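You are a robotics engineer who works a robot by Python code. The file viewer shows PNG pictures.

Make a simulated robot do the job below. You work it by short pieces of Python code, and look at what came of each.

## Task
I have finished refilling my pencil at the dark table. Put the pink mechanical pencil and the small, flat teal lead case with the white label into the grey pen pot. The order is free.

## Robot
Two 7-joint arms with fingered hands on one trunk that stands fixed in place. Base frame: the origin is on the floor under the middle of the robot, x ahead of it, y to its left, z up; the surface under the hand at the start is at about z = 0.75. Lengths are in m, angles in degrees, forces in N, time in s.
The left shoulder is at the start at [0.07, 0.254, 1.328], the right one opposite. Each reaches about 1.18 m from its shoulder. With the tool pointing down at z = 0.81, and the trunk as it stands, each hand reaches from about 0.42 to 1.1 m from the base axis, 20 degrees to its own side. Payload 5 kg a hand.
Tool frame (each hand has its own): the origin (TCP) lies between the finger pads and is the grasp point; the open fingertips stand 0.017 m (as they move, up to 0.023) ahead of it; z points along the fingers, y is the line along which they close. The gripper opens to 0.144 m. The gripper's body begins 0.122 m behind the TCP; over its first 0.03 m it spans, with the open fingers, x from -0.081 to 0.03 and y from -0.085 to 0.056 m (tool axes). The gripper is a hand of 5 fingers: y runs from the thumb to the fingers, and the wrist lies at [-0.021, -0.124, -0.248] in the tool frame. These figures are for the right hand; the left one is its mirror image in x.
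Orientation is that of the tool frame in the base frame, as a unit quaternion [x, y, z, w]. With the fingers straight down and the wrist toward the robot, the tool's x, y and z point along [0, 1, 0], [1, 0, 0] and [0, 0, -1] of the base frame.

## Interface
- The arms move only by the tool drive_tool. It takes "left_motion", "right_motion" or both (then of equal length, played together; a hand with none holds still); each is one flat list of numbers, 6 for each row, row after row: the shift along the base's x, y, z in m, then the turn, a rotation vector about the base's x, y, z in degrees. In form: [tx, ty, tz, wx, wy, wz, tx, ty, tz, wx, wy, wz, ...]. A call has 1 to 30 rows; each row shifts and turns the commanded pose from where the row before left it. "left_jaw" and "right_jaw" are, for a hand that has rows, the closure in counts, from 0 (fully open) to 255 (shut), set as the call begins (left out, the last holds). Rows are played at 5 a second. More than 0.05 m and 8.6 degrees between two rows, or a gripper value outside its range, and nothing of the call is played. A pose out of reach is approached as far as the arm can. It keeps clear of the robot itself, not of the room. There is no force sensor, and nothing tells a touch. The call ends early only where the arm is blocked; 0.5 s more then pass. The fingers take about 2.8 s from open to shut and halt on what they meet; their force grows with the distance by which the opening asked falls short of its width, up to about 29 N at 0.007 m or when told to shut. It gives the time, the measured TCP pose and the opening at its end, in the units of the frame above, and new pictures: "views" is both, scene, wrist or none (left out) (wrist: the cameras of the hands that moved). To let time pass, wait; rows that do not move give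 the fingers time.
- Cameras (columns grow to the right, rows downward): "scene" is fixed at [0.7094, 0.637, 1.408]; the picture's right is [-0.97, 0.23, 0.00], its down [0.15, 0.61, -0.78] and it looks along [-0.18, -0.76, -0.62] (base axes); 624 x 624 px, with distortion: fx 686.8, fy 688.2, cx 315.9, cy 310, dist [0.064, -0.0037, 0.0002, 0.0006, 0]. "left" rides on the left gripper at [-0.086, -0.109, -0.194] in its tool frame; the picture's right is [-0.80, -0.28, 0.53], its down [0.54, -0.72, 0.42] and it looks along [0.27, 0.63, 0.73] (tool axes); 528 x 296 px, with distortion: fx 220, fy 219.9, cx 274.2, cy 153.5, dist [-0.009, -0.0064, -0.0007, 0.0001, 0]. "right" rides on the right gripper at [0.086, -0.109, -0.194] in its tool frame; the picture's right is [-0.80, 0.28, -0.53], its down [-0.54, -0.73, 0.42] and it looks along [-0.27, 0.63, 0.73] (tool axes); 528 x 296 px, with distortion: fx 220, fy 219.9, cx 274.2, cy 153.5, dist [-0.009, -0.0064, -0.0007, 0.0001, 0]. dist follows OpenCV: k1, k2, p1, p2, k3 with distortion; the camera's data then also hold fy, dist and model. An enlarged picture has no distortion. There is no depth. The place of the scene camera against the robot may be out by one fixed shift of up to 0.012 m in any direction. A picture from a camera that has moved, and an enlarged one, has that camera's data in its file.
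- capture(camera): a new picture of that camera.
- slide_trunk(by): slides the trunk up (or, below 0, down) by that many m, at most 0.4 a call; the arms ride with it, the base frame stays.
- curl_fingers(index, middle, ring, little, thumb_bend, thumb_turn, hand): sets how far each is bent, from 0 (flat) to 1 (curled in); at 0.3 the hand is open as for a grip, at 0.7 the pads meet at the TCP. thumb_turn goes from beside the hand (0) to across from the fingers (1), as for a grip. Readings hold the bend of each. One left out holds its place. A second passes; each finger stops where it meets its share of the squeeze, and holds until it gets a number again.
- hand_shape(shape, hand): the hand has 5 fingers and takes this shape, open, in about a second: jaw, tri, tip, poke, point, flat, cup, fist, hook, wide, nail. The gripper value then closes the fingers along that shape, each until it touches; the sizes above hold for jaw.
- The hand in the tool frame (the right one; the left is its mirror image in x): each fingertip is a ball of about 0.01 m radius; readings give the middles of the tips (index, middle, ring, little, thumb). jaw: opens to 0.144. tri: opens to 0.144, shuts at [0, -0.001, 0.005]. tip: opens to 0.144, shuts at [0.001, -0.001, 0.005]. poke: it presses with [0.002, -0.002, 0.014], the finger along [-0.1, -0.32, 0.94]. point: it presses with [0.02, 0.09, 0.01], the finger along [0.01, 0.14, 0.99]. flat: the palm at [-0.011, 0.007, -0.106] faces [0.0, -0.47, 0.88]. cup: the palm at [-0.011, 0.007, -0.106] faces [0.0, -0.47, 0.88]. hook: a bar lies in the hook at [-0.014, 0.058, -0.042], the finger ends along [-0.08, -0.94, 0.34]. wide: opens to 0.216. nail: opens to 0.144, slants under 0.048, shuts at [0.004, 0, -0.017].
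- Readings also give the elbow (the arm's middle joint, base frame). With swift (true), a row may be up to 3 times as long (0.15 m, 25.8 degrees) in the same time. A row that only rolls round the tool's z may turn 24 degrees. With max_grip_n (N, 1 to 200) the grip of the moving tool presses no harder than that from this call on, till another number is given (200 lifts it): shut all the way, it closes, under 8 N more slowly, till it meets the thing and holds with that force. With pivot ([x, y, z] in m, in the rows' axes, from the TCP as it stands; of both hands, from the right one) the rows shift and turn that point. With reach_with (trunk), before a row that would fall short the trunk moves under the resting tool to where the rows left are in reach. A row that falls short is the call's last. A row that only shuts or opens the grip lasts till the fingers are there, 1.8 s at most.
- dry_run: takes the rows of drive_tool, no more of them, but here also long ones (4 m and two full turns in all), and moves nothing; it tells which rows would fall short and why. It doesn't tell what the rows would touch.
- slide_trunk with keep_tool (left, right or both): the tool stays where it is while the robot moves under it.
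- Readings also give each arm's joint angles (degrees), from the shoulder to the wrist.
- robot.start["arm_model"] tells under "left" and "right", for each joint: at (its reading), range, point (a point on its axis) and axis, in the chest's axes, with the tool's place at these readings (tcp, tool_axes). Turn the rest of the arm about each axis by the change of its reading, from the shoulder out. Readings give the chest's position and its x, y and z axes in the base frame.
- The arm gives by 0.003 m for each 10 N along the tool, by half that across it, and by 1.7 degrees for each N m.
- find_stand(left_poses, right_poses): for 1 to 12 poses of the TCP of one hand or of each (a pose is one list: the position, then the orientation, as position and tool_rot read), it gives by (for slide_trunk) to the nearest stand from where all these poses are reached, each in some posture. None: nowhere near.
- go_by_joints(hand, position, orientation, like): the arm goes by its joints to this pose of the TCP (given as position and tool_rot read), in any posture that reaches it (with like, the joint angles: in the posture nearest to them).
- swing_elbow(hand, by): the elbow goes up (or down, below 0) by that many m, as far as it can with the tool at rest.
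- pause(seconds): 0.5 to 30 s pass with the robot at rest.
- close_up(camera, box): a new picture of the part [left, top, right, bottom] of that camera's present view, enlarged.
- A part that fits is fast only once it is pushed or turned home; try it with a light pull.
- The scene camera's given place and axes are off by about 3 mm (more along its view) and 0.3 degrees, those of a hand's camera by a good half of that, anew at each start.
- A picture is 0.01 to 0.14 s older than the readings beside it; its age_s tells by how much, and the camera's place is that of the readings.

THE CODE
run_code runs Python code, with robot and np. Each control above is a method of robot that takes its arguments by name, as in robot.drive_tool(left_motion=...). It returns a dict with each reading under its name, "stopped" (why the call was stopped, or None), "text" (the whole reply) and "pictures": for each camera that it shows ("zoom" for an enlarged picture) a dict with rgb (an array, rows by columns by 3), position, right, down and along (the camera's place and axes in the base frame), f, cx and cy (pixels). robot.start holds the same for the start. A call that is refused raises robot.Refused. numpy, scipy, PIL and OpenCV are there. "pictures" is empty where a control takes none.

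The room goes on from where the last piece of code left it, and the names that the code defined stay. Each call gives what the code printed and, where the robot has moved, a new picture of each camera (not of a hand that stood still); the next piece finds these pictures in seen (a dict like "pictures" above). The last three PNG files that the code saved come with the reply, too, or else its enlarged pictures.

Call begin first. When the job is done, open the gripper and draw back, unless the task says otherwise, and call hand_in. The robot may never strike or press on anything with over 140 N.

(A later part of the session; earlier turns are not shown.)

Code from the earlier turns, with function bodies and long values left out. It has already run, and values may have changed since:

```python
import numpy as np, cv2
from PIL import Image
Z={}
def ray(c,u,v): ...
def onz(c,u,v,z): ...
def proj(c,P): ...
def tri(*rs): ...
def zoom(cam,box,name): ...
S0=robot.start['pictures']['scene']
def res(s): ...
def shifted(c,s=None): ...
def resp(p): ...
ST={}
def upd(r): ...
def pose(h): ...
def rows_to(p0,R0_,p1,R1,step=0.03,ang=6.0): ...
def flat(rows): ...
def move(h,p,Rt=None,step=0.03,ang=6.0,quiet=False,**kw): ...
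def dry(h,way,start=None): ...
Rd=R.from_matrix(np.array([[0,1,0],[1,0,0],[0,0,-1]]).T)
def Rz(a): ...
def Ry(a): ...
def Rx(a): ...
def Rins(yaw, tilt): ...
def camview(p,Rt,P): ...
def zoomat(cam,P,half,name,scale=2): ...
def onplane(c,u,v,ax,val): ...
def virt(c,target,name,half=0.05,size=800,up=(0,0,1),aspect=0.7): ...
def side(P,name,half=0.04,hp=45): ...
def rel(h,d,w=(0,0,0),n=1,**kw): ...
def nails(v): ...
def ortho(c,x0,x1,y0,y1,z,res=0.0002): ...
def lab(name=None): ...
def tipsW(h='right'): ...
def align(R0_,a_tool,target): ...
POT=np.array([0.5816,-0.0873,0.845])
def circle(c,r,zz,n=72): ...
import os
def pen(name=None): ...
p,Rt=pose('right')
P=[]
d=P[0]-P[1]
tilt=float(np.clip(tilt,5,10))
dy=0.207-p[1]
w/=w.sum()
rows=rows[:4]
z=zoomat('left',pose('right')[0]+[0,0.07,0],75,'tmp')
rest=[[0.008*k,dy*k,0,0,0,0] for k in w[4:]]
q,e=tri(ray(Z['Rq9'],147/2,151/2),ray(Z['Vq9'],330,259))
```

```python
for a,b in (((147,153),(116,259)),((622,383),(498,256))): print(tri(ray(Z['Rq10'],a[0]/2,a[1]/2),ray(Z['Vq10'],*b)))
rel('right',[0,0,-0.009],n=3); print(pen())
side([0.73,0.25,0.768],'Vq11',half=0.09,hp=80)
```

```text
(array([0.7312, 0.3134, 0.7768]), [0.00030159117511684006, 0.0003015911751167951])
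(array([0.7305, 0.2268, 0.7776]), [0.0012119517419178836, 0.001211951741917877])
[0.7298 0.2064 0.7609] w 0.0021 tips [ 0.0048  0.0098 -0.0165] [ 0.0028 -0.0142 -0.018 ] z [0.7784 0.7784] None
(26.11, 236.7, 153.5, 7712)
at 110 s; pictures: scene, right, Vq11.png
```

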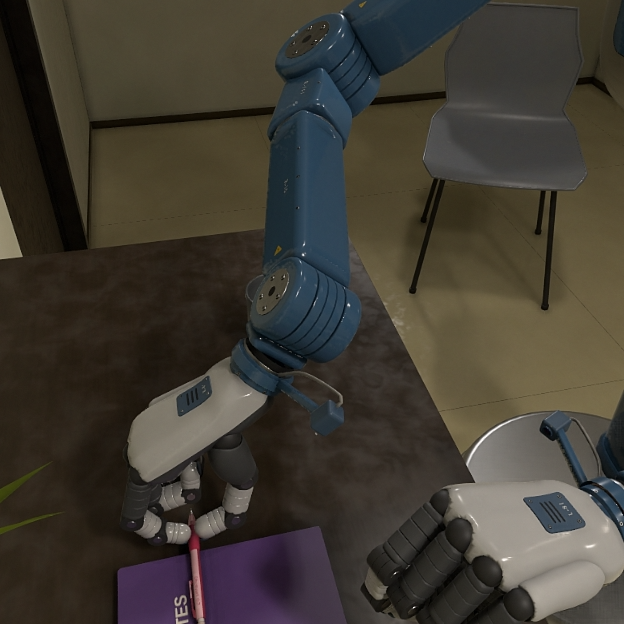

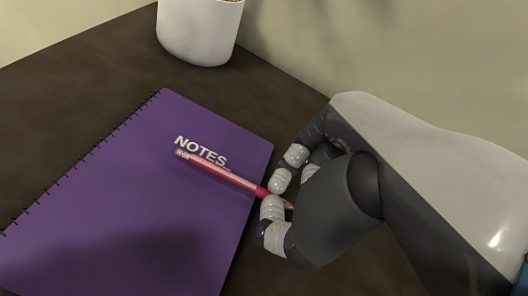

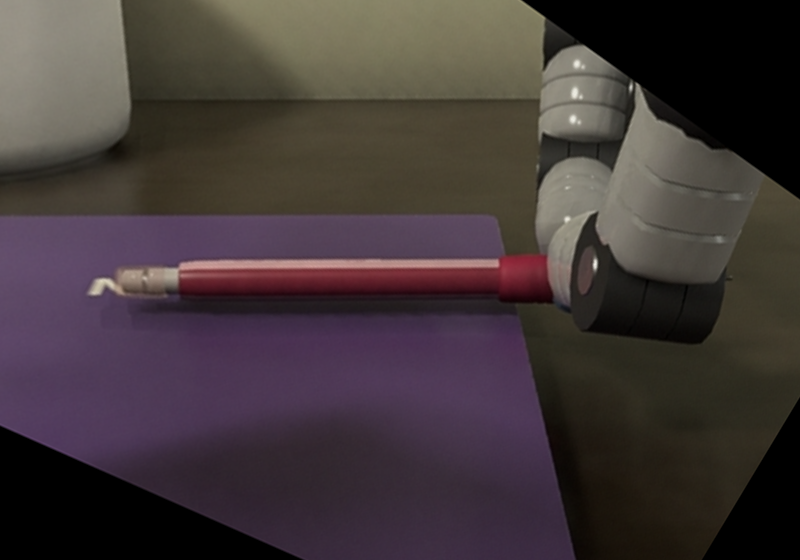

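```python
rel('right',[0,0,-0.0007])
rel('right',[0,0,0],n=4,right_jaw=200)
rel('right',[0,0,0.06],n=3)
upd(robot.hand_shape(shape='tip',hand='right'))
rel('right',[0,0,0],n=2,right_jaw=205,max_grip_n=200)
zoomat('right',[0.73,0.25,0.767],70,'Rq12')
zoomat('scene',[0.73,0.22,0.78],70,'Sq12')
side([0.73,0.245,0.775],'Vq12',half=0.09,hp=80)
```

```text
[0.7299 0.2068 0.7599] w 0.0021 tips [ 0.0048  0.0098 -0.0165] [ 0.0028 -0.0142 -0.018 ] z [0.7774 0.7774] None
[0.7299 0.2068 0.76  ] w 0.0318 tips [ 0.0027  0.0262 -0.0156] [ 0.0026 -0.0277 -0.0168] z [0.7771 0.7756] None
[0.7292 0.2063 0.8209] w 0.0319 tips [ 0.0027  0.0262 -0.0156] [ 0.0026 -0.0277 -0.0168] z [0.8381 0.8364] None
[0.7292 0.2068 0.8207] w 0.0284 tips [0.0009 0.0207 0.005 ] [ 0.0006 -0.0243  0.0035] z [0.817  0.8161] None
at 118 s; pictures: scene, right, Rq12.png, Sq12.png, Vq12.png
```

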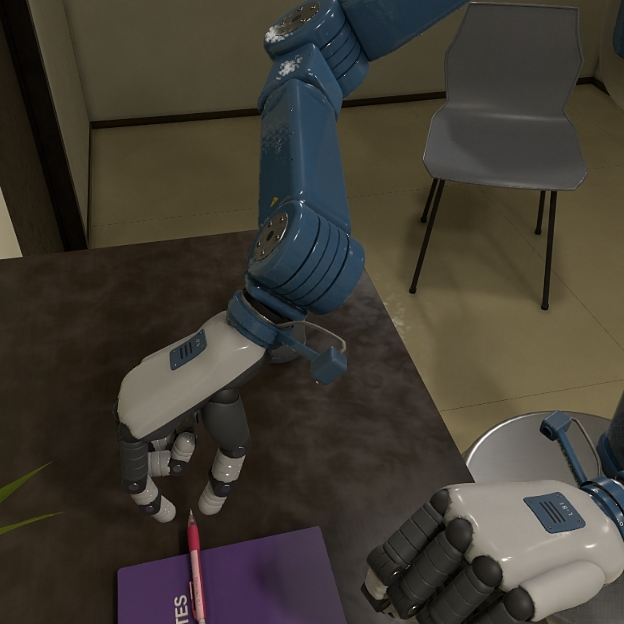

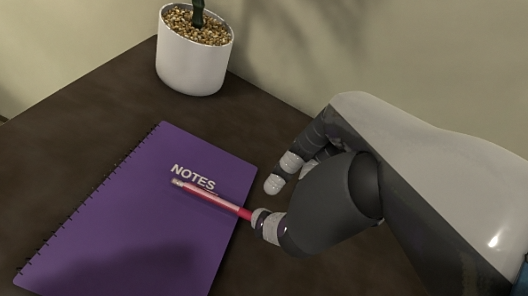

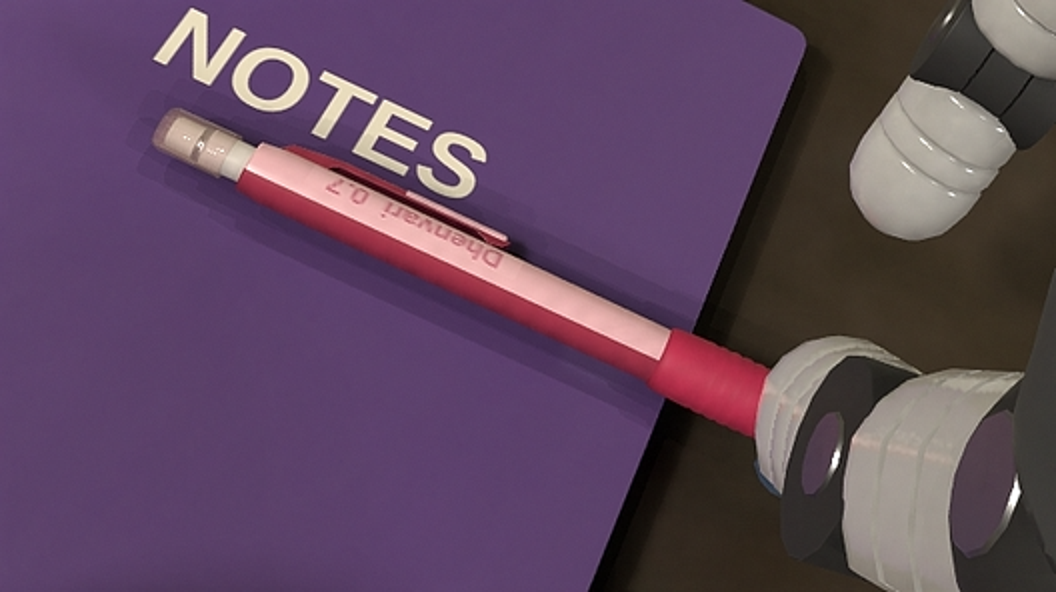

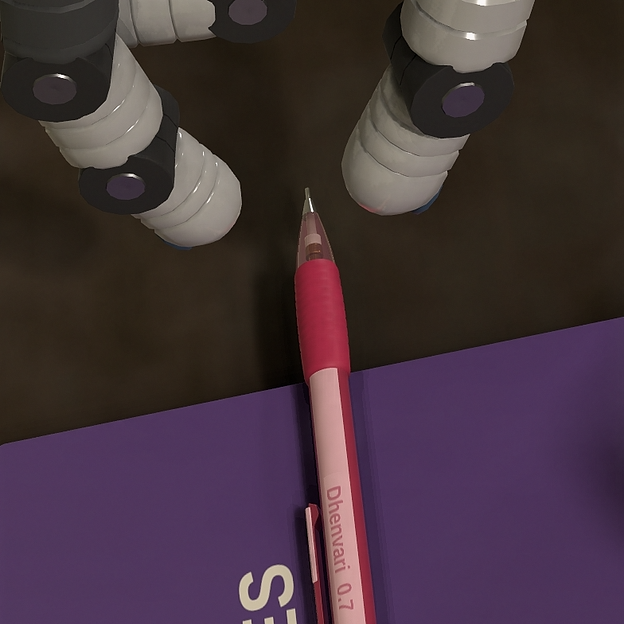

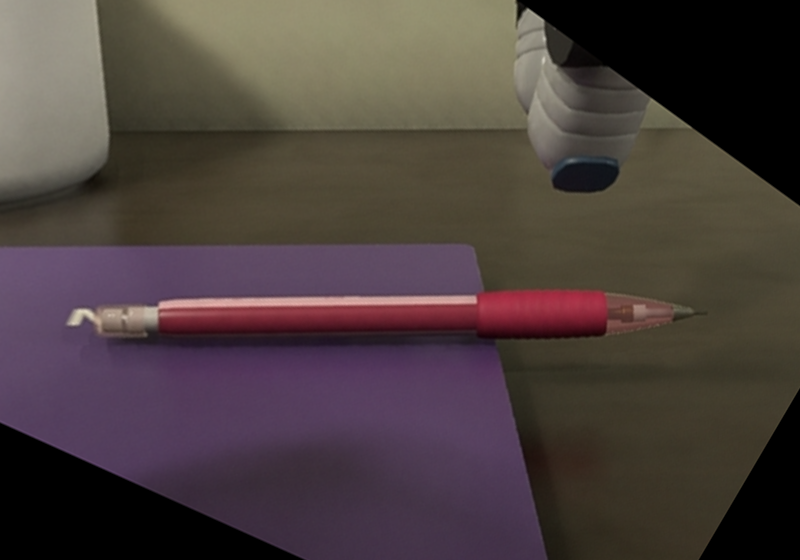

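```python
A=tri(ray(Z['Rq12'],663/2,359/2),ray(Z['Vq12'],478,315)); B=tri(ray(Z['Rq12'],160/2,128/2),ray(Z['Vq12'],96,320)); print(A,B)
print(onz(Z['Rq12'],663/2,359/2,0.7675),onz(Z['Rq12'],160/2,128/2,0.767),onz(Z['Rq12'],740/2,395/2,0.7675),onplane(Z['Vq12'],607,313,0,0.7297))
G=np.array([onz(Z['Rq12'],740/2,395/2,0.7675)[0],0.2078,0.7670])
pin2=np.array([0.001,-0.0018,0.0051])
p,Rt=pose('right'); d=G-Rt.apply(pin2)-p; print(G,d)
rel('right',d+[0,0,0.012],n=4)
p,Rt=pose('right'); d=G-Rt.apply(pin2)-p
rel('right',d,n=3); T=tipsW(); print(T)
zoomat('right',[0.73,0.22,0.767],55,'Rq13')
zoomat('scene',[0.73,0.21,0.77],55,'Sq13')
side([0.73,0.215,0.77],'Vq13',half=0.06,hp=60)
```

```text
(array([0.7296, 0.2267, 0.7667]), [0.0006501555868229837, 0.0006501555868229337]) (array([0.7297, 0.3132, 0.7662]), [0.0003569337567714958, 0.0003569337567714406])
[0.7292 0.2261 0.7675] [0.7293 0.3127 0.767 ] [0.7291 0.2121 0.7675] [0.7297 0.198  0.7668]
[0.7291 0.2078 0.767 ] [ 0.0015 -0.0009 -0.0488]
[0.7308 0.206  0.7835] w 0.028 tips [0.0005 0.0233 0.0052] [ 0.     -0.0245  0.0034] z [0.7796 0.7789] None
[0.7307 0.2048 0.7723] w 0.028 tips [0.0005 0.0233 0.0052] [ 0.     -0.0245  0.0034] z [0.7685 0.7677] None
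[[0.7542 0.2059 0.7685]
 [0.7064 0.2057 0.7677]]
at 120 s; pictures: scene, right, Rq13.png, Sq13.png, Vq13.png
```

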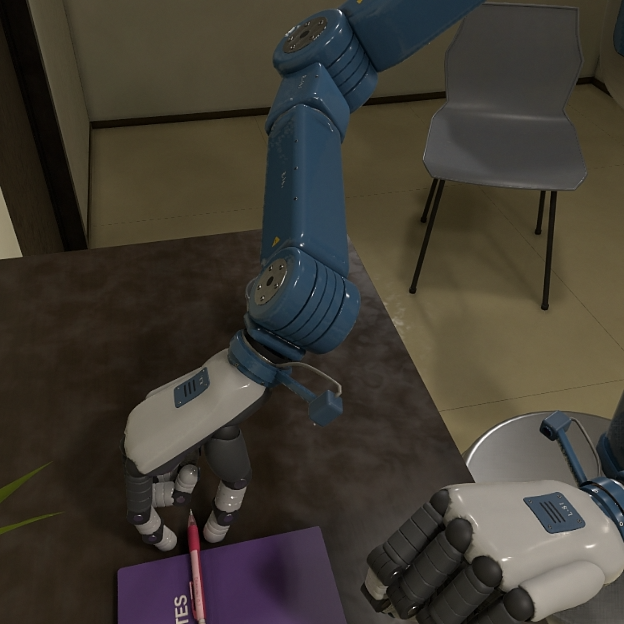

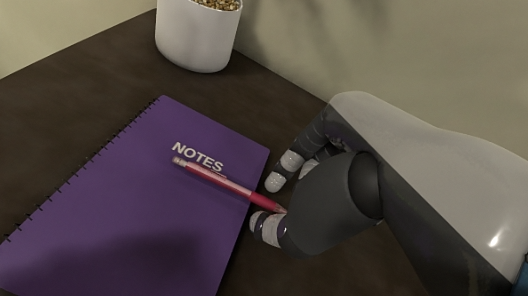

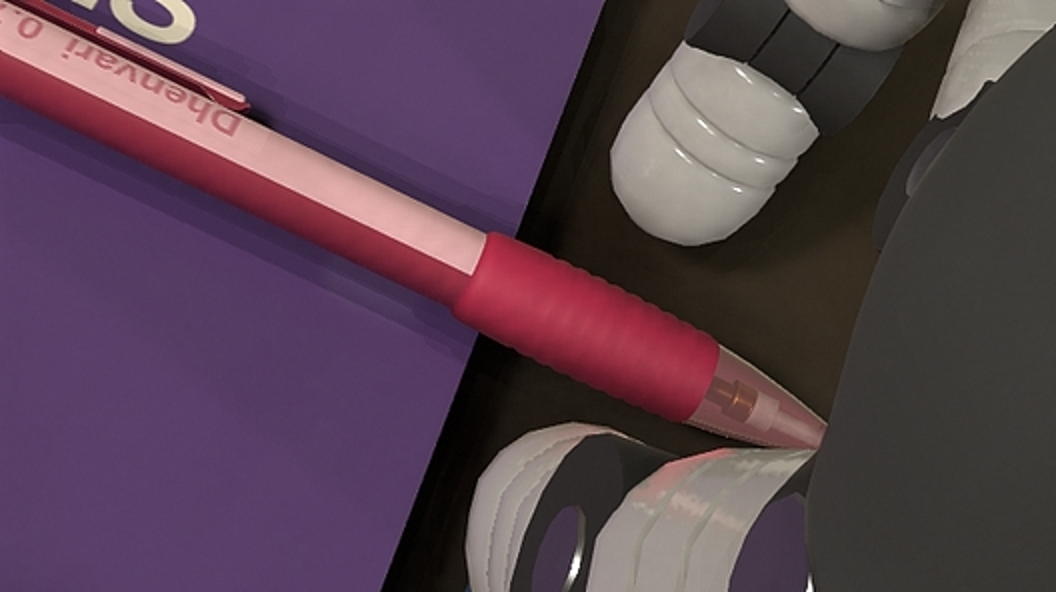

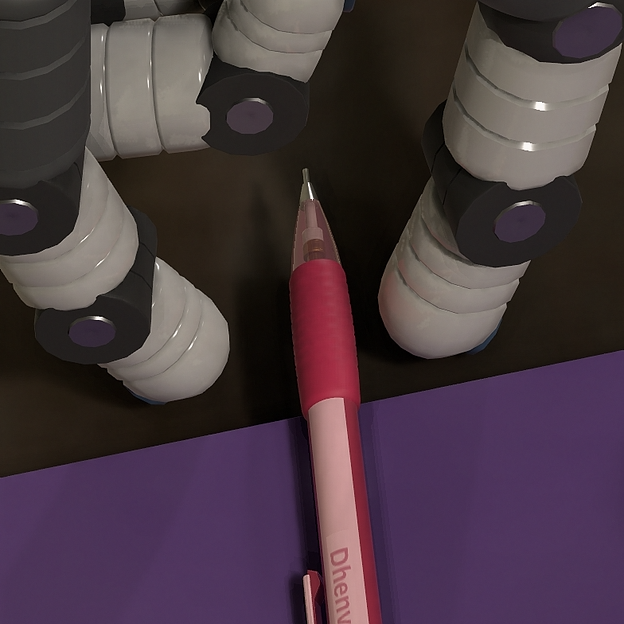

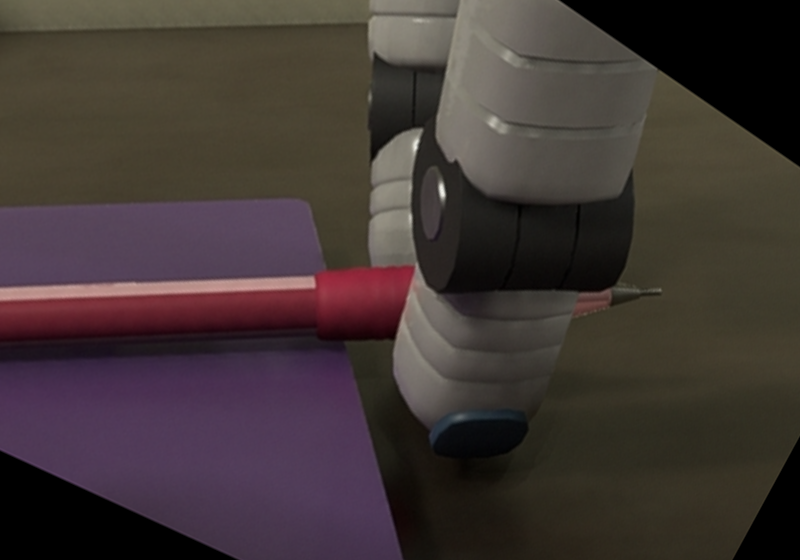

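```python
rel('right',[-0.002,0.0015,-0.001]); print(tipsW())
rel('right',[0,0,0],n=5,right_jaw=255,max_grip_n=7); print(pen())
zoomat('scene',[0.73,0.22,0.77],55,'Sq14')
rel('right',[0,0,0.012],n=3); print(pen())
upd(robot.pause(seconds=4)); print(pen('Rq14'),ST['right_grip_width'])
side([0.73,0.25,0.778],'Vq14',half=0.09,hp=80)
```

```text
[0.7297 0.2079 0.7704] w 0.028 tips [0.0005 0.0233 0.0052] [ 0.     -0.0245  0.0034] z [0.7666 0.7658] None
[[0.7532 0.209  0.7666]
 [0.7054 0.2088 0.7658]]
[0.7297 0.2079 0.7704] w 0.0064 tips [0.002  0.0127 0.0061] [-0.0003 -0.0137  0.0035] z [0.7654 0.7662] None
(23.25, 236.9, 170.6, 7375)
[0.7292 0.2063 0.7828] w 0.0065 tips [0.002  0.0127 0.0061] [-0.0003 -0.0137  0.0035] z [0.7778 0.7786] None
(21.53, 237.1, 174.6, 7305)
(21.43, 236.2, 174.5, 7341) 0.0064
at 128 s; pictures: scene, right, Sq14.png, Rq14.png, Vq14.png
```

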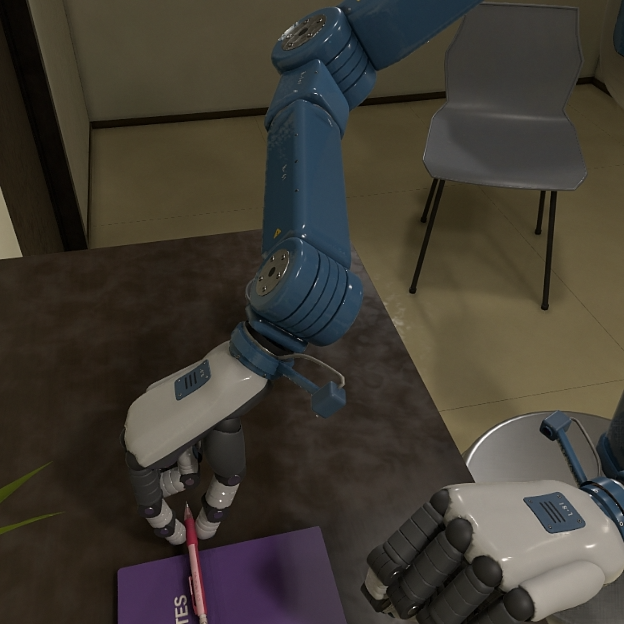

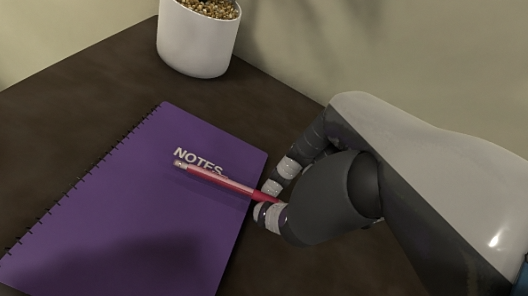

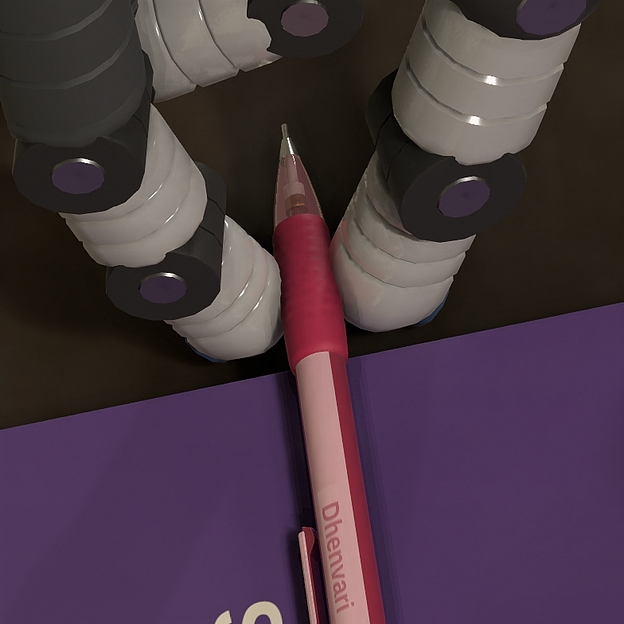

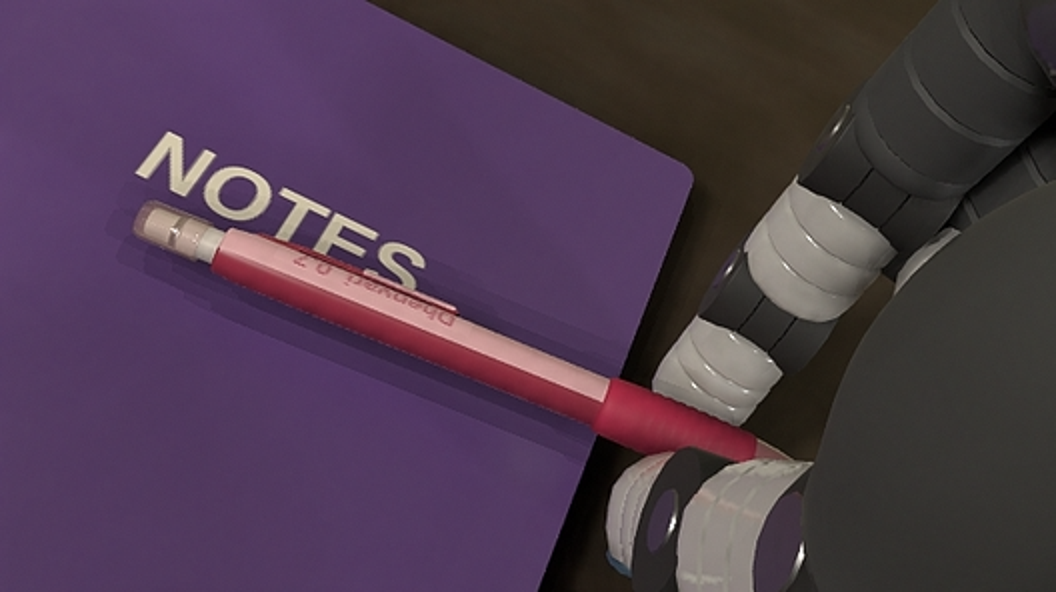

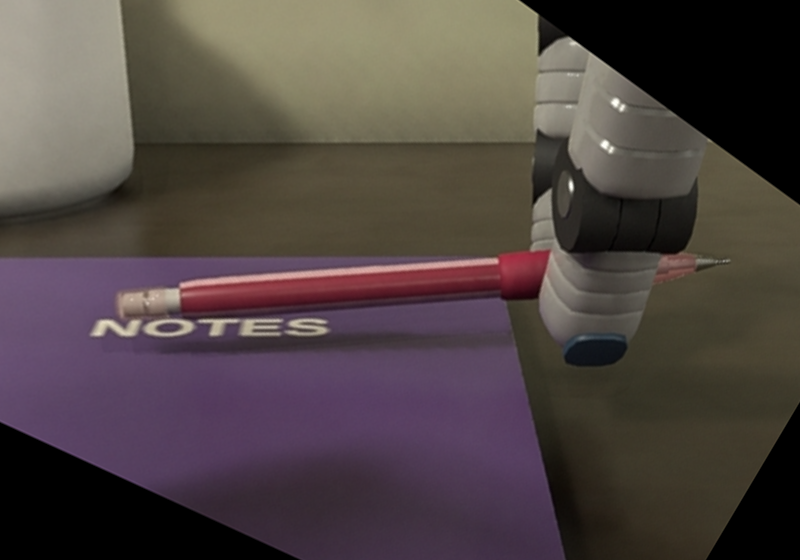

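```python
p,Rt=pose('right'); P=[]
for a,b in (((138,219),(116,306)),((603,405),(500,277))):
    q,e=tri(ray(Z['Rq14'],a[0]/2,a[1]/2),ray(Z['Vq14'],*b)); P.append(Rt.inv().apply(q-p)); print(q,e,P[-1])
axp=P[0]-P[1]; axp/=np.linalg.norm(axp); print(axp)
Rp=align(Rins(110,15),axp,[0,0,-1])
d=dry('right',[(p+[0,-0.02,0.12],Rt),([0.68,0.05,1.0],Rz(60)*Rd),([POT[0]+0.01,POT[1],1.0],Rp),([POT[0],POT[1],0.86],Rp)])
if 'every row is in reach' in d['text']:
    move('right',p+[0,-0.02,0.12],Rt,step=0.02); print(pen())
    move('right',[0.68,0.05,1.0],Rz(60)*Rd,step=0.025,ang=5); print(pen())
    move('right',[POT[0]+0.01,POT[1],0.995],Rp,step=0.025,ang=5); print(pen('Rq15'))
    zoomat('scene',[0.585,-0.087,0.91],90,'Sq15')
```

```text
[0.7264 0.3129 0.7732] [0.0005486619398381123, 0.0005486619398379671] [ 0.1033 -0.0043  0.0277]
[0.7295 0.2268 0.7789] [0.0007629081707715086, 0.0007629081707715083] [0.0194 0.0001 0.0077]
[ 0.9716 -0.0503  0.2311]
every row is in reach
right fingertips at the last pose, as now bent (base frame): [[0.583, -0.073, 0.858], [0.509, -0.119, 0.891], [0.508, -0.125, 0.915], [0.506, -0.126, 0.934], [0.59, -0.099, 0.858]]
right at [0.7282 0.187  0.9014] err [-0.0007  0.0006 -0.0018] rot err [ 0.2 -0.   0. ] w 0.0064 q [64.5, 10.0, -83.5, 93.9, 25.9, -79.7, 88.1] elbow [0.488, -0.3015, 1.1315]
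(19.96, 236.3, 178.0, 7168)
right at [0.6813 0.0498 1.0025] err [ 0.0013 -0.0002  0.0025] rot err [ 0.3 -0.2 -0.1] w 0.0064 q [78.9, 32.5, -85.7, 106.7, 70.1, -54.9, 16.9] elbow [0.4763, -0.4751, 1.2513]
(18.8, 236.2, 179.7, 7559)
right at [ 0.5901 -0.0879  0.9956] err [-0.0015 -0.0006  0.0006] rot err [-0.5 -0.  -0.4] w 0.0064 q [35.8, 65.3, -70.5, 132.8, -26.4, -8.2, 1.5] elbow [0.2104, -0.6657, 1.1556]
(21.91, 233.3, 171.8, 6704)
at 137 s; pictures: scene, right, Rq15.png, Sq15.png
```

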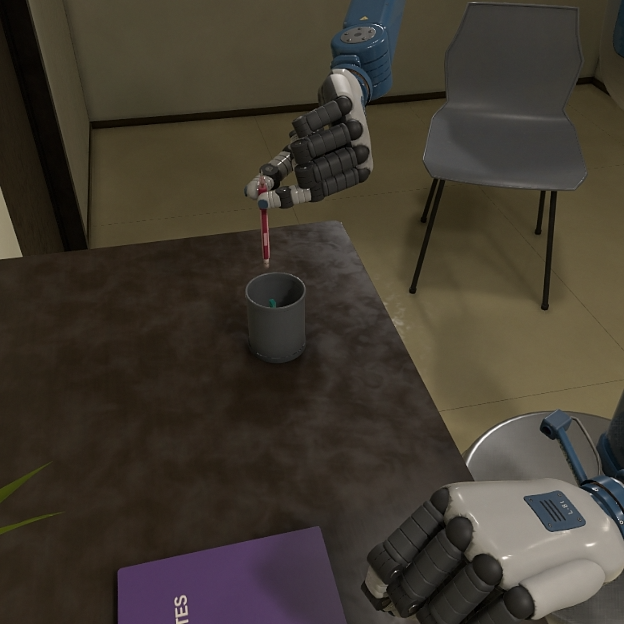

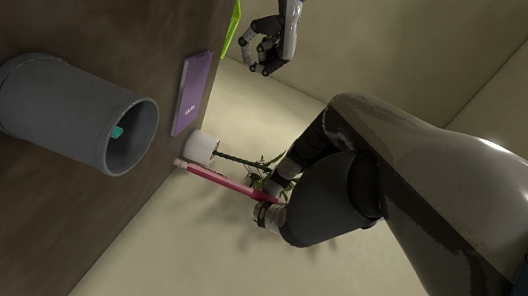

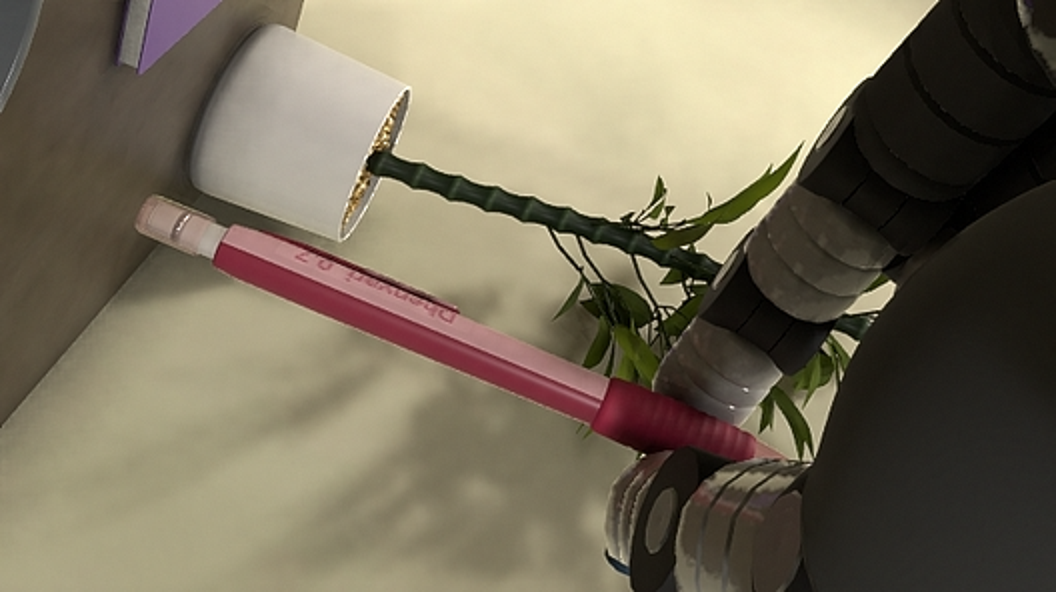

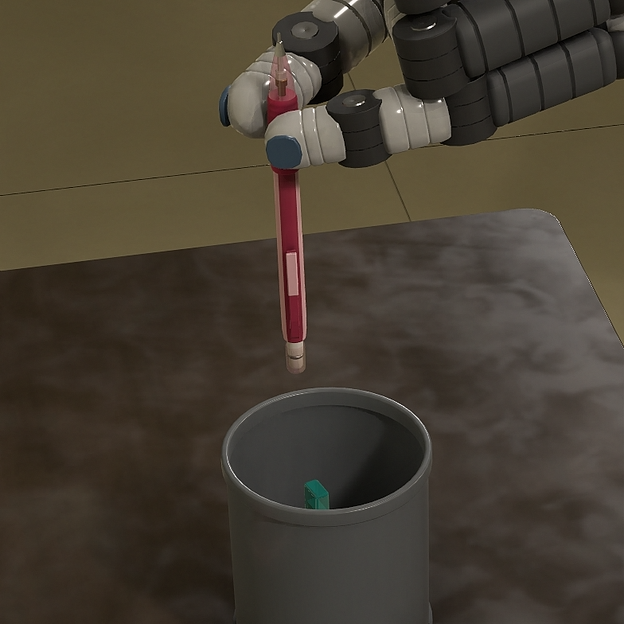

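```python
z=zoomat('right',[0.586,-0.087,0.83],45,'Rq15b')
p,Rt=pose('right')
q,e=tri(ray(Z['Rq15'],141/2,213/2),ray(Z['Sq15'],296,368)); foot=Rt.inv().apply(q-p); print('foot',q,e,foot)
q2,e=tri(ray(Z['Rq15'],601/2,405/2),ray(Z['Sq15'],286,160)); print(q2,e)
print('case top',tri(ray(seen['right'],120,131),ray(Z['Sq15'],316,487)))
pinT=np.array([0.001,-0.0005,0.004]); axp=foot-np.array([0.001,0.0008,0.0035]); print(np.linalg.norm(axp)); axp/=np.linalg.norm(axp)
u=np.array([0.93,0.36,0]);u/=np.linalg.norm(u); n=np.array([u[1],-u[0],0])
lean=np.radians(14); down=-np.cos(lean)*np.array([0,0,1])-np.sin(lean)*u
Rl=align(Rt,axp,down)
C=np.array([POT[0],POT[1],0]); F=C-0.008*u+0.0205*n+[0,0,0.760]
pF=F-Rl.apply(foot); print('final TCP',pF,'pinch',pF+Rl.apply(pinT))
dry('right',[(pF-down*0.125,Rl),(pF,Rl)])
print('foot at entry',F-down*0.125-C, 'at rim',F-down*0.09-C)
```

```text
foot [ 0.5925 -0.0849  0.8872] [0.00029766379324088946, 0.00029766379324089223] [ 0.1047 -0.0026  0.0285]
[ 0.5911 -0.0883  0.9741] [0.00024667176549065986, 0.00024667176549087664]
case top (array([ 0.5861, -0.0835,  0.8293]), [0.0012499238257757221, 0.001249923825775926])
0.10668721460465172
final TCP [ 0.6034 -0.1017  0.866 ] pinch [ 0.6065 -0.1011  0.8633]
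every row is in reach
right fingertips at the last pose, as now bent (base frame): [[0.605, -0.087, 0.861], [0.541, -0.128, 0.914], [0.545, -0.131, 0.938], [0.547, -0.131, 0.958], [0.612, -0.113, 0.861]]
foot at entry [ 0.0281 -0.0111  0.8813] at rim [ 0.0202 -0.0141  0.8473]
at 137 s; pictures: scene, Rq15b.png
```

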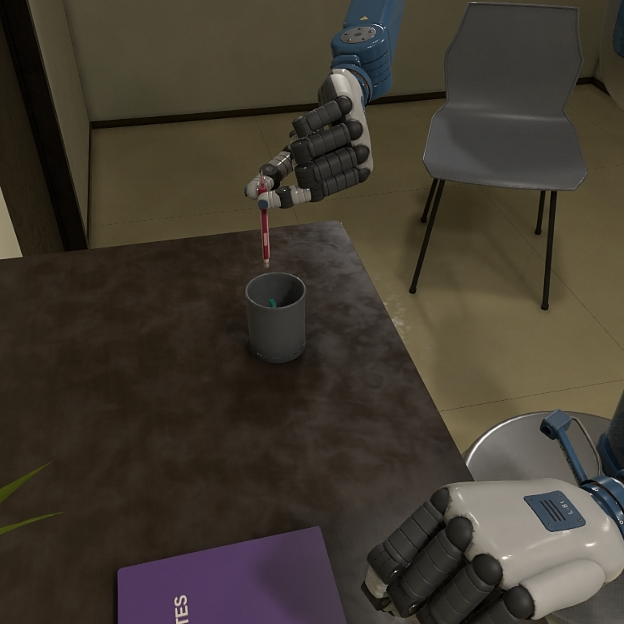

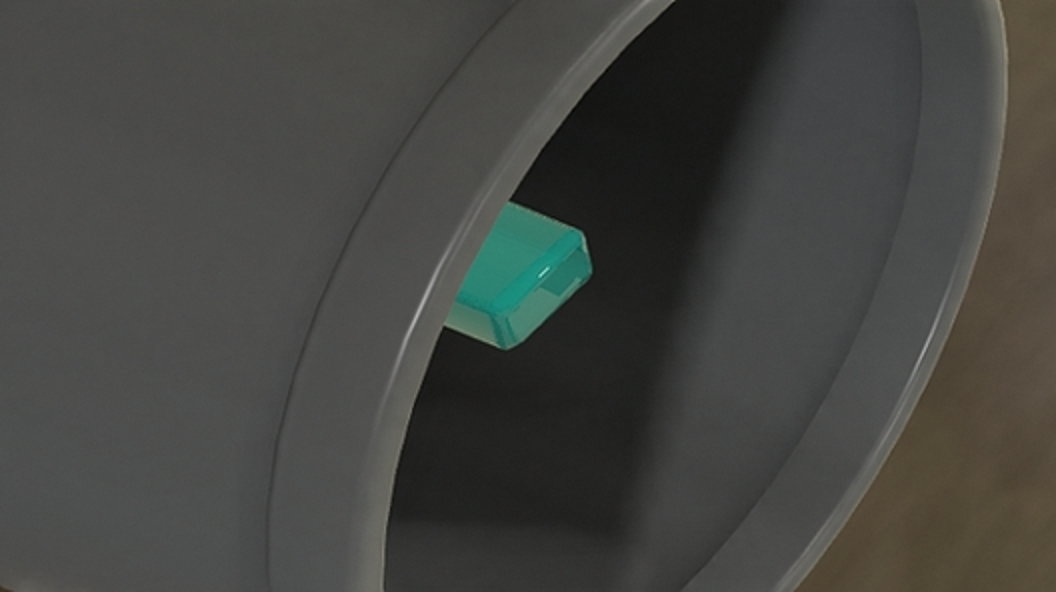

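```python
move('right',pF-down*0.115,Rl,step=0.01,ang=3)
move('right',pF-down*0.075,Rl,step=0.01)
zoomat('scene',[0.59,-0.09,0.87],75,'Sq16')
z=zoomat('right',[0.59,-0.09,0.86],110,'tmp'); os.remove('tmp.png'); virt(z,[0.5816,-0.0873,0.86],'Vq16',half=0.08)
print(pen())
```

```text
right at [ 0.6299 -0.0901  0.9765] err [ 0.0006  0.0015 -0.0011] rot err [ 0.5 -0.2  0.1] w 0.0064 q [72.0, 63.1, -102.2, 128.3, -0.7, -9.9, -2.4] elbow [0.2986, -0.6537, 1.2452]
right at [ 0.6201 -0.0961  0.9384] err [-0.0002 -0.001  -0.0004] rot err [-0.1  0.2 -0.2] w 0.0064 q [64.7, 63.1, -98.8, 126.8, -4.7, -9.3, -2.8] elbow [0.2896, -0.6571, 1.2165]
(20.44, 219.2, 171.0, 6160)
at 140 s; pictures: scene, right, Sq16.png, Vq16.png
```

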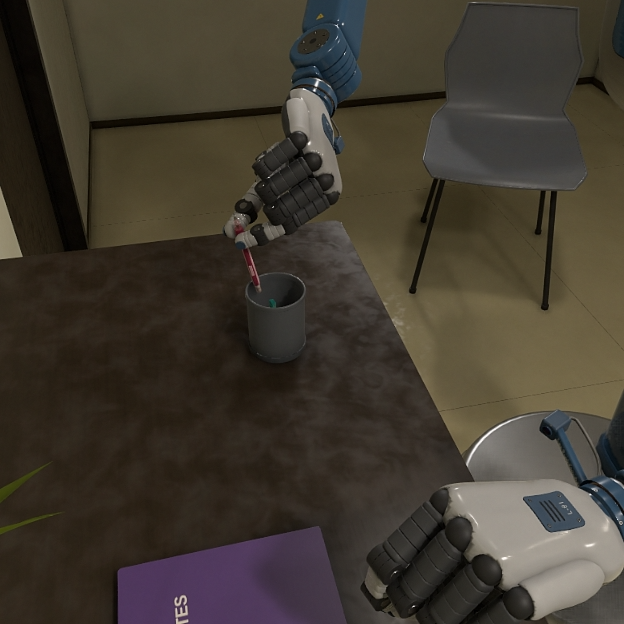

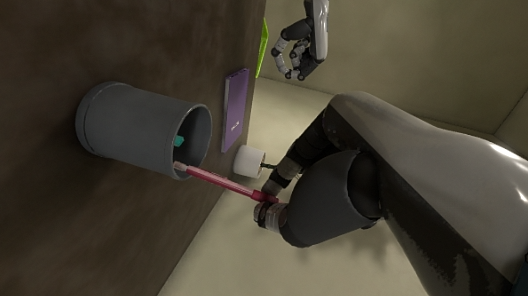

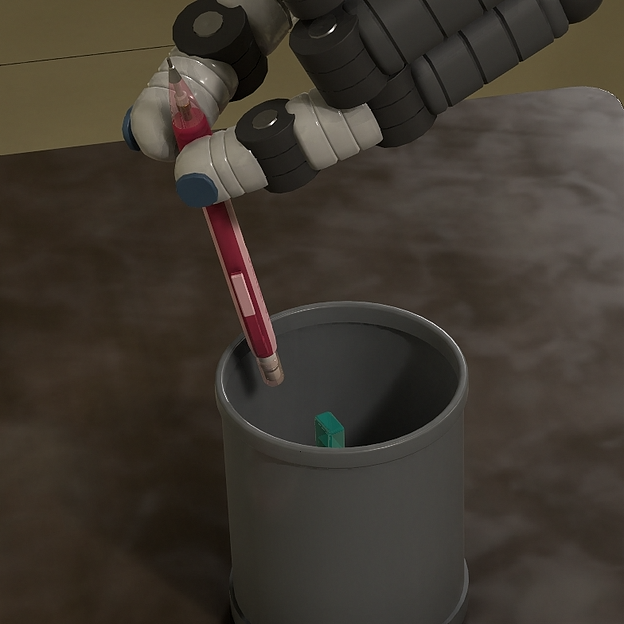

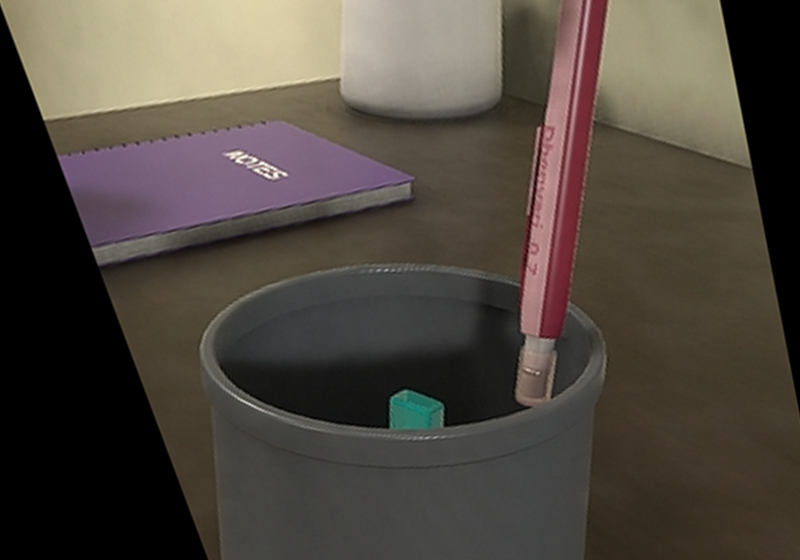

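```python
q,e=tri(ray(Z['Sq16'],274,380),ray(Z['Vq16'],534,402)); print(q,e,'u,n',(q-C)@u,(q-C)@n,'planned',F-down*0.075)
pF2=pF-0.0015*n
move('right',pF2-down*0.012,Rl,step=0.008)
zoomat('scene',[0.59,-0.09,0.85],60,'Sq17')
z=zoomat('right',[0.59,-0.09,0.86],110,'tmp'); os.remove('tmp.png'); virt(z,[0.59,-0.09,0.855],'Vq17',half=0.08)
print(tipsW())
```

```text
[ 0.602  -0.1052  0.8339] [0.0006940583082940434, 0.000694058308293911] u,n 0.012519017576463315 0.024081759311124717 planned [ 0.5985 -0.1028  0.8328]
right at [ 0.6074 -0.0999  0.8775] err [ 0.0018 -0.0007 -0.0001] rot err [-0.1  0.1 -0.1] w 0.0064 q [50.3, 62.0, -90.1, 123.0, -11.9, -7.1, -3.2] elbow [0.2648, -0.6482, 1.165]
[[ 0.6074 -0.0863  0.8732]
 [ 0.6153 -0.1119  0.8753]]
at 142 s; pictures: scene, right, Sq17.png, Vq17.png
```

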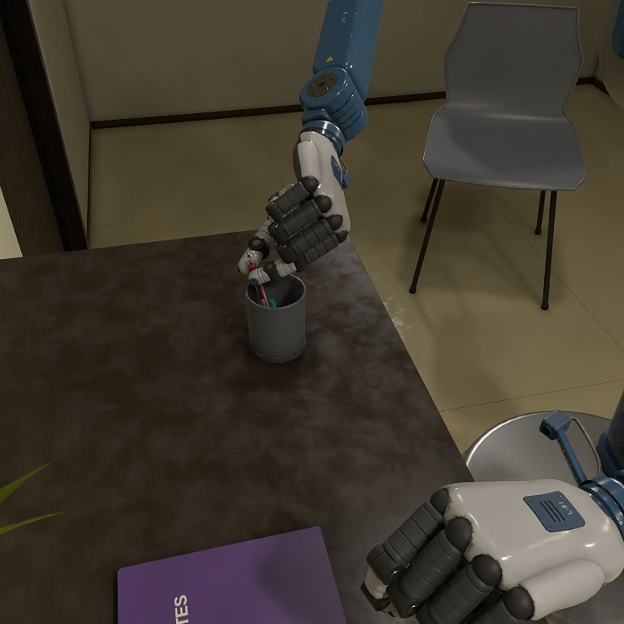

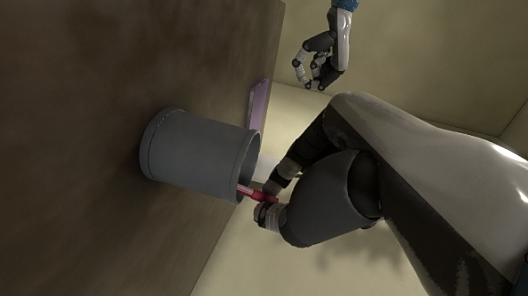

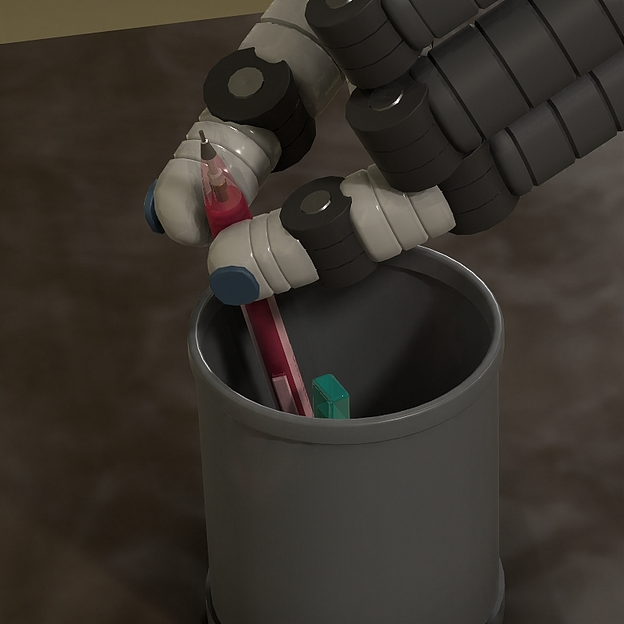

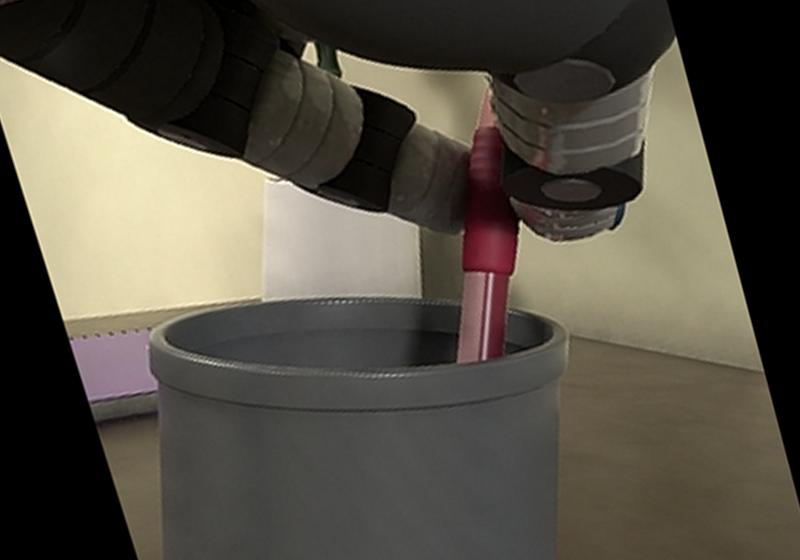

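```python
rel('right',down*0.012,n=3); print(tipsW())
rel('right',[0,0,0],n=5,right_jaw=205)
zoomat('scene',[0.59,-0.09,0.85],60,'Sq18')
z=zoomat('right',[0.59,-0.09,0.86],110,'tmp'); os.remove('tmp.png'); virt(z,[0.59,-0.09,0.855],'Vq18',half=0.08)
```

```text
[ 0.6035 -0.1     0.8665] w 0.0064 tips [0.002  0.0127 0.0061] [ 0.    -0.014  0.004] z [0.8622 0.8643] None
[[ 0.6035 -0.0864  0.8622]
 [ 0.6114 -0.112   0.8643]]
[ 0.6035 -0.1     0.8667] w 0.0266 tips [0.0008 0.024  0.0062] [ 0.0003 -0.0252  0.0037] z [0.8637 0.8641] None
at 145 s; pictures: scene, right, Sq18.png, Vq18.png
```

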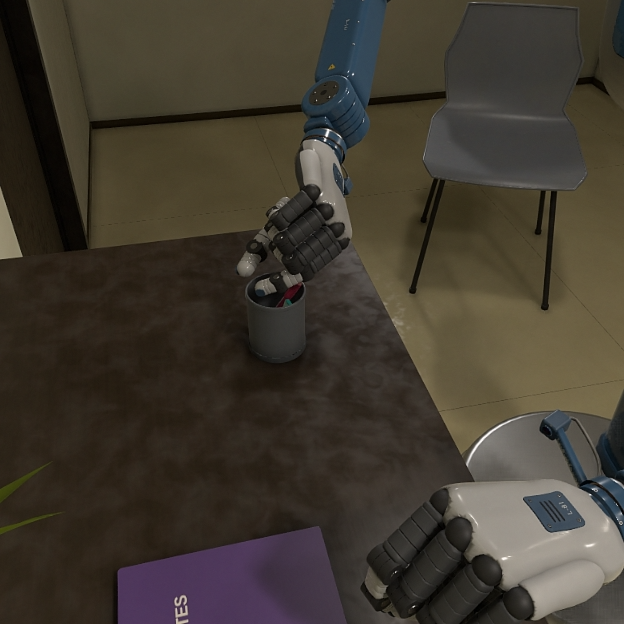

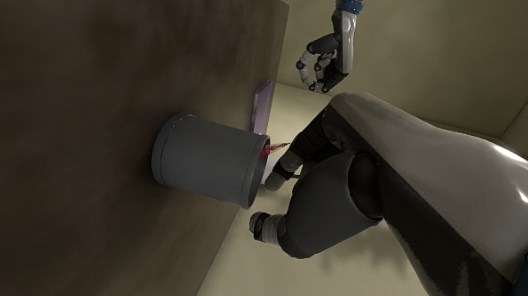

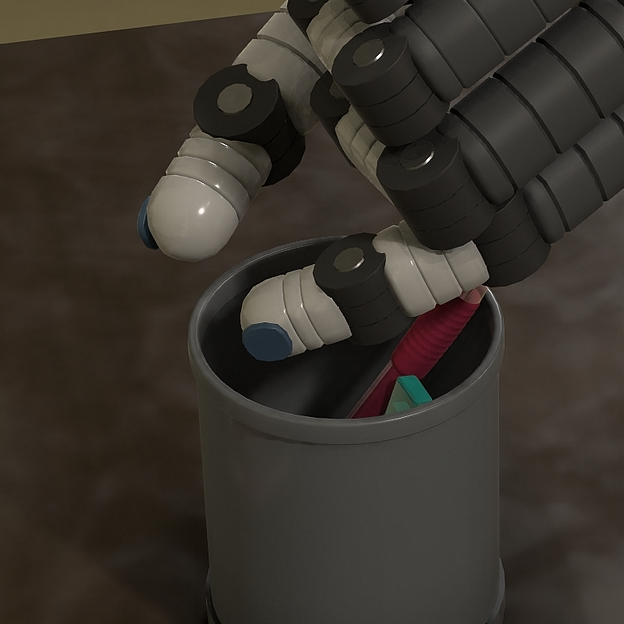

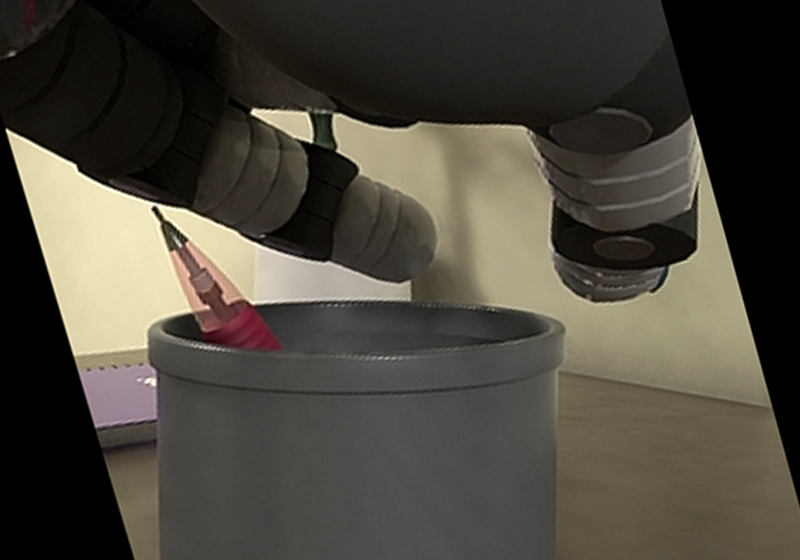

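```python
rel('right',[0,0,0.03],n=4)
rel('right',[0,0,0.09],n=4)
zoomat('scene',[0.58,-0.087,0.82],65,'Sf1')
p,Rt=pose('right')
dry('right',[([0.64,-0.17,1.02],Rz(45)*Rd),([0.64,-0.24,1.0],Rz(0)*Ry(15)*Rd)])
```

```text
[ 0.6029 -0.1004  0.8958] w 0.0266 tips [0.0008 0.024  0.0062] [ 0.0003 -0.0252  0.0037] z [0.8928 0.8932] None
[ 0.6039 -0.1016  0.9858] w 0.0266 tips [0.0008 0.024  0.0062] [ 0.0003 -0.0252  0.0037] z [0.9827 0.9832] None
every row is in reach
right fingertips at the last pose, as now bent (base frame): [[0.661, -0.237, 0.988], [0.651, -0.25, 1.067], [0.65, -0.273, 1.078], [0.651, -0.289, 1.088], [0.614, -0.238, 1.003]]
at 148 s; pictures: scene, right, Sf1.png
```

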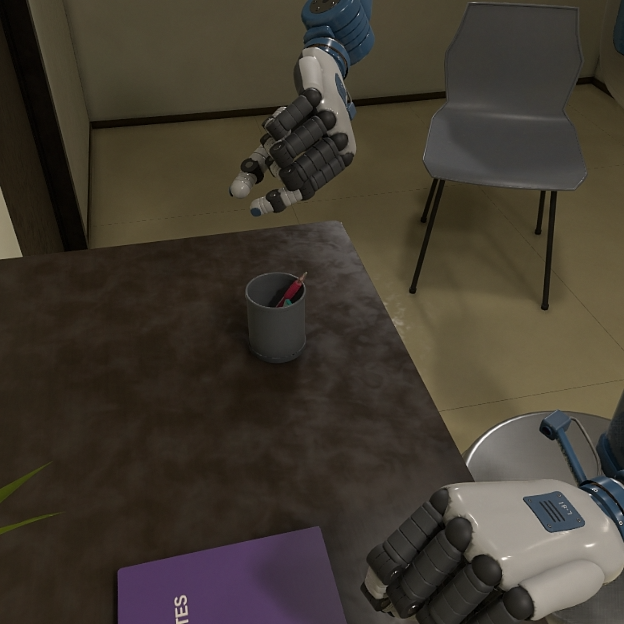

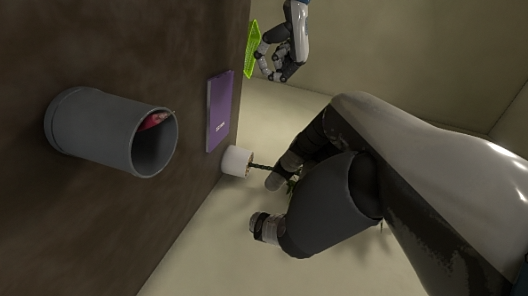

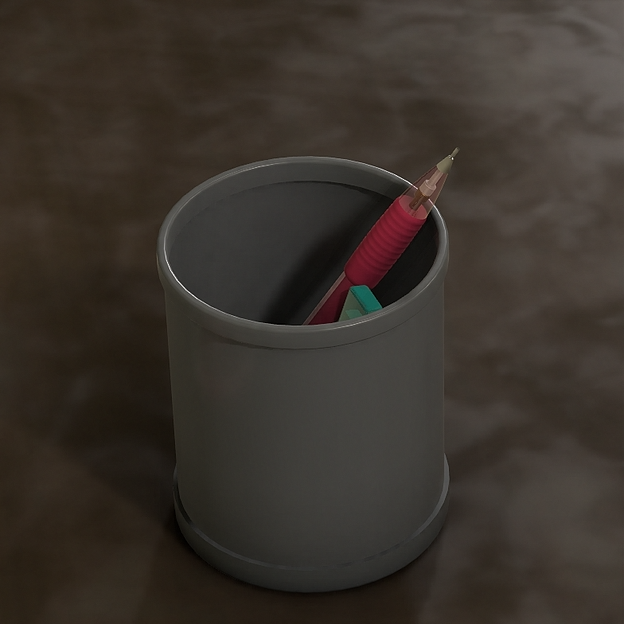

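```python
move('right',[0.64,-0.15,1.03],Rz(45)*Rd)
move('right',[0.64,-0.175,1.01],Ry(15)*Rd)
upd(robot.pause(seconds=3))
zoomat('right',[0.5816,-0.0873,0.80],55,'Rf')
move('left',[0.59,0.33,0.96],Rd)
upd(robot.hand_shape(shape='jaw',hand='left')); upd(robot.hand_shape(shape='jaw',hand='right'))
upd(robot.drive_tool(left_motion=[0,0,0.02,0,0,0]*4,right_motion=[0.012,-0.03,0.01,0,-3.75,0]*4,left_jaw=0,right_jaw=0,max_grip_n=200))
upd(robot.pause(seconds=2))
print(ST['left_position'],ST['left_grip_width'],ST['right_position'],ST['right_grip_width'])
a=robot.close_up(camera='scene',box=[220,255,340,375])['pictures']['zoom']['rgb']
Image.fromarray(np.hstack([Z['pot']['rgb'],a])).save('cmp_pot.png')
s=robot.capture(camera='scene')['pictures']['scene']['rgb']
Image.fromarray((s//2+S0['rgb']//2)).save('cmp_scene.png')
```

```text
right at [ 0.6383 -0.147   1.0288] err [-0.0017  0.003  -0.0012] rot err [ 0.1 -0.  -0.3] w 0.0266 q [97.7, 56.5, -105.6, 122.9, 70.7, -46.0, 29.7] elbow [0.3585, -0.6261, 1.3569]
right at [ 0.6403 -0.1762  1.0109] err [ 0.0003 -0.0012  0.0009] rot err [ 0.2 -0.1 -0.1] w 0.0266 q [97.0, 49.1, -105.0, 119.6, 67.4, -72.5, 75.5] elbow [0.3982, -0.5842, 1.3651]
left at [0.5907 0.3293 0.9604] err [ 0.0007 -0.0007  0.0004] rot err [0.  0.2 0.2] w 0.0 q [25.4, 67.6, -36.3, 133.6, 38.9, -75.5, 55.8] elbow [0.1814, 0.679, 1.1656]
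[0.5894, 0.3303, 1.0384] 0.1367 [0.6893, -0.2951, 1.0505] 0.1422
at 166 s; pictures: scene, right, left, Rf.png, cmp_pot.png, cmp_scene.png
```

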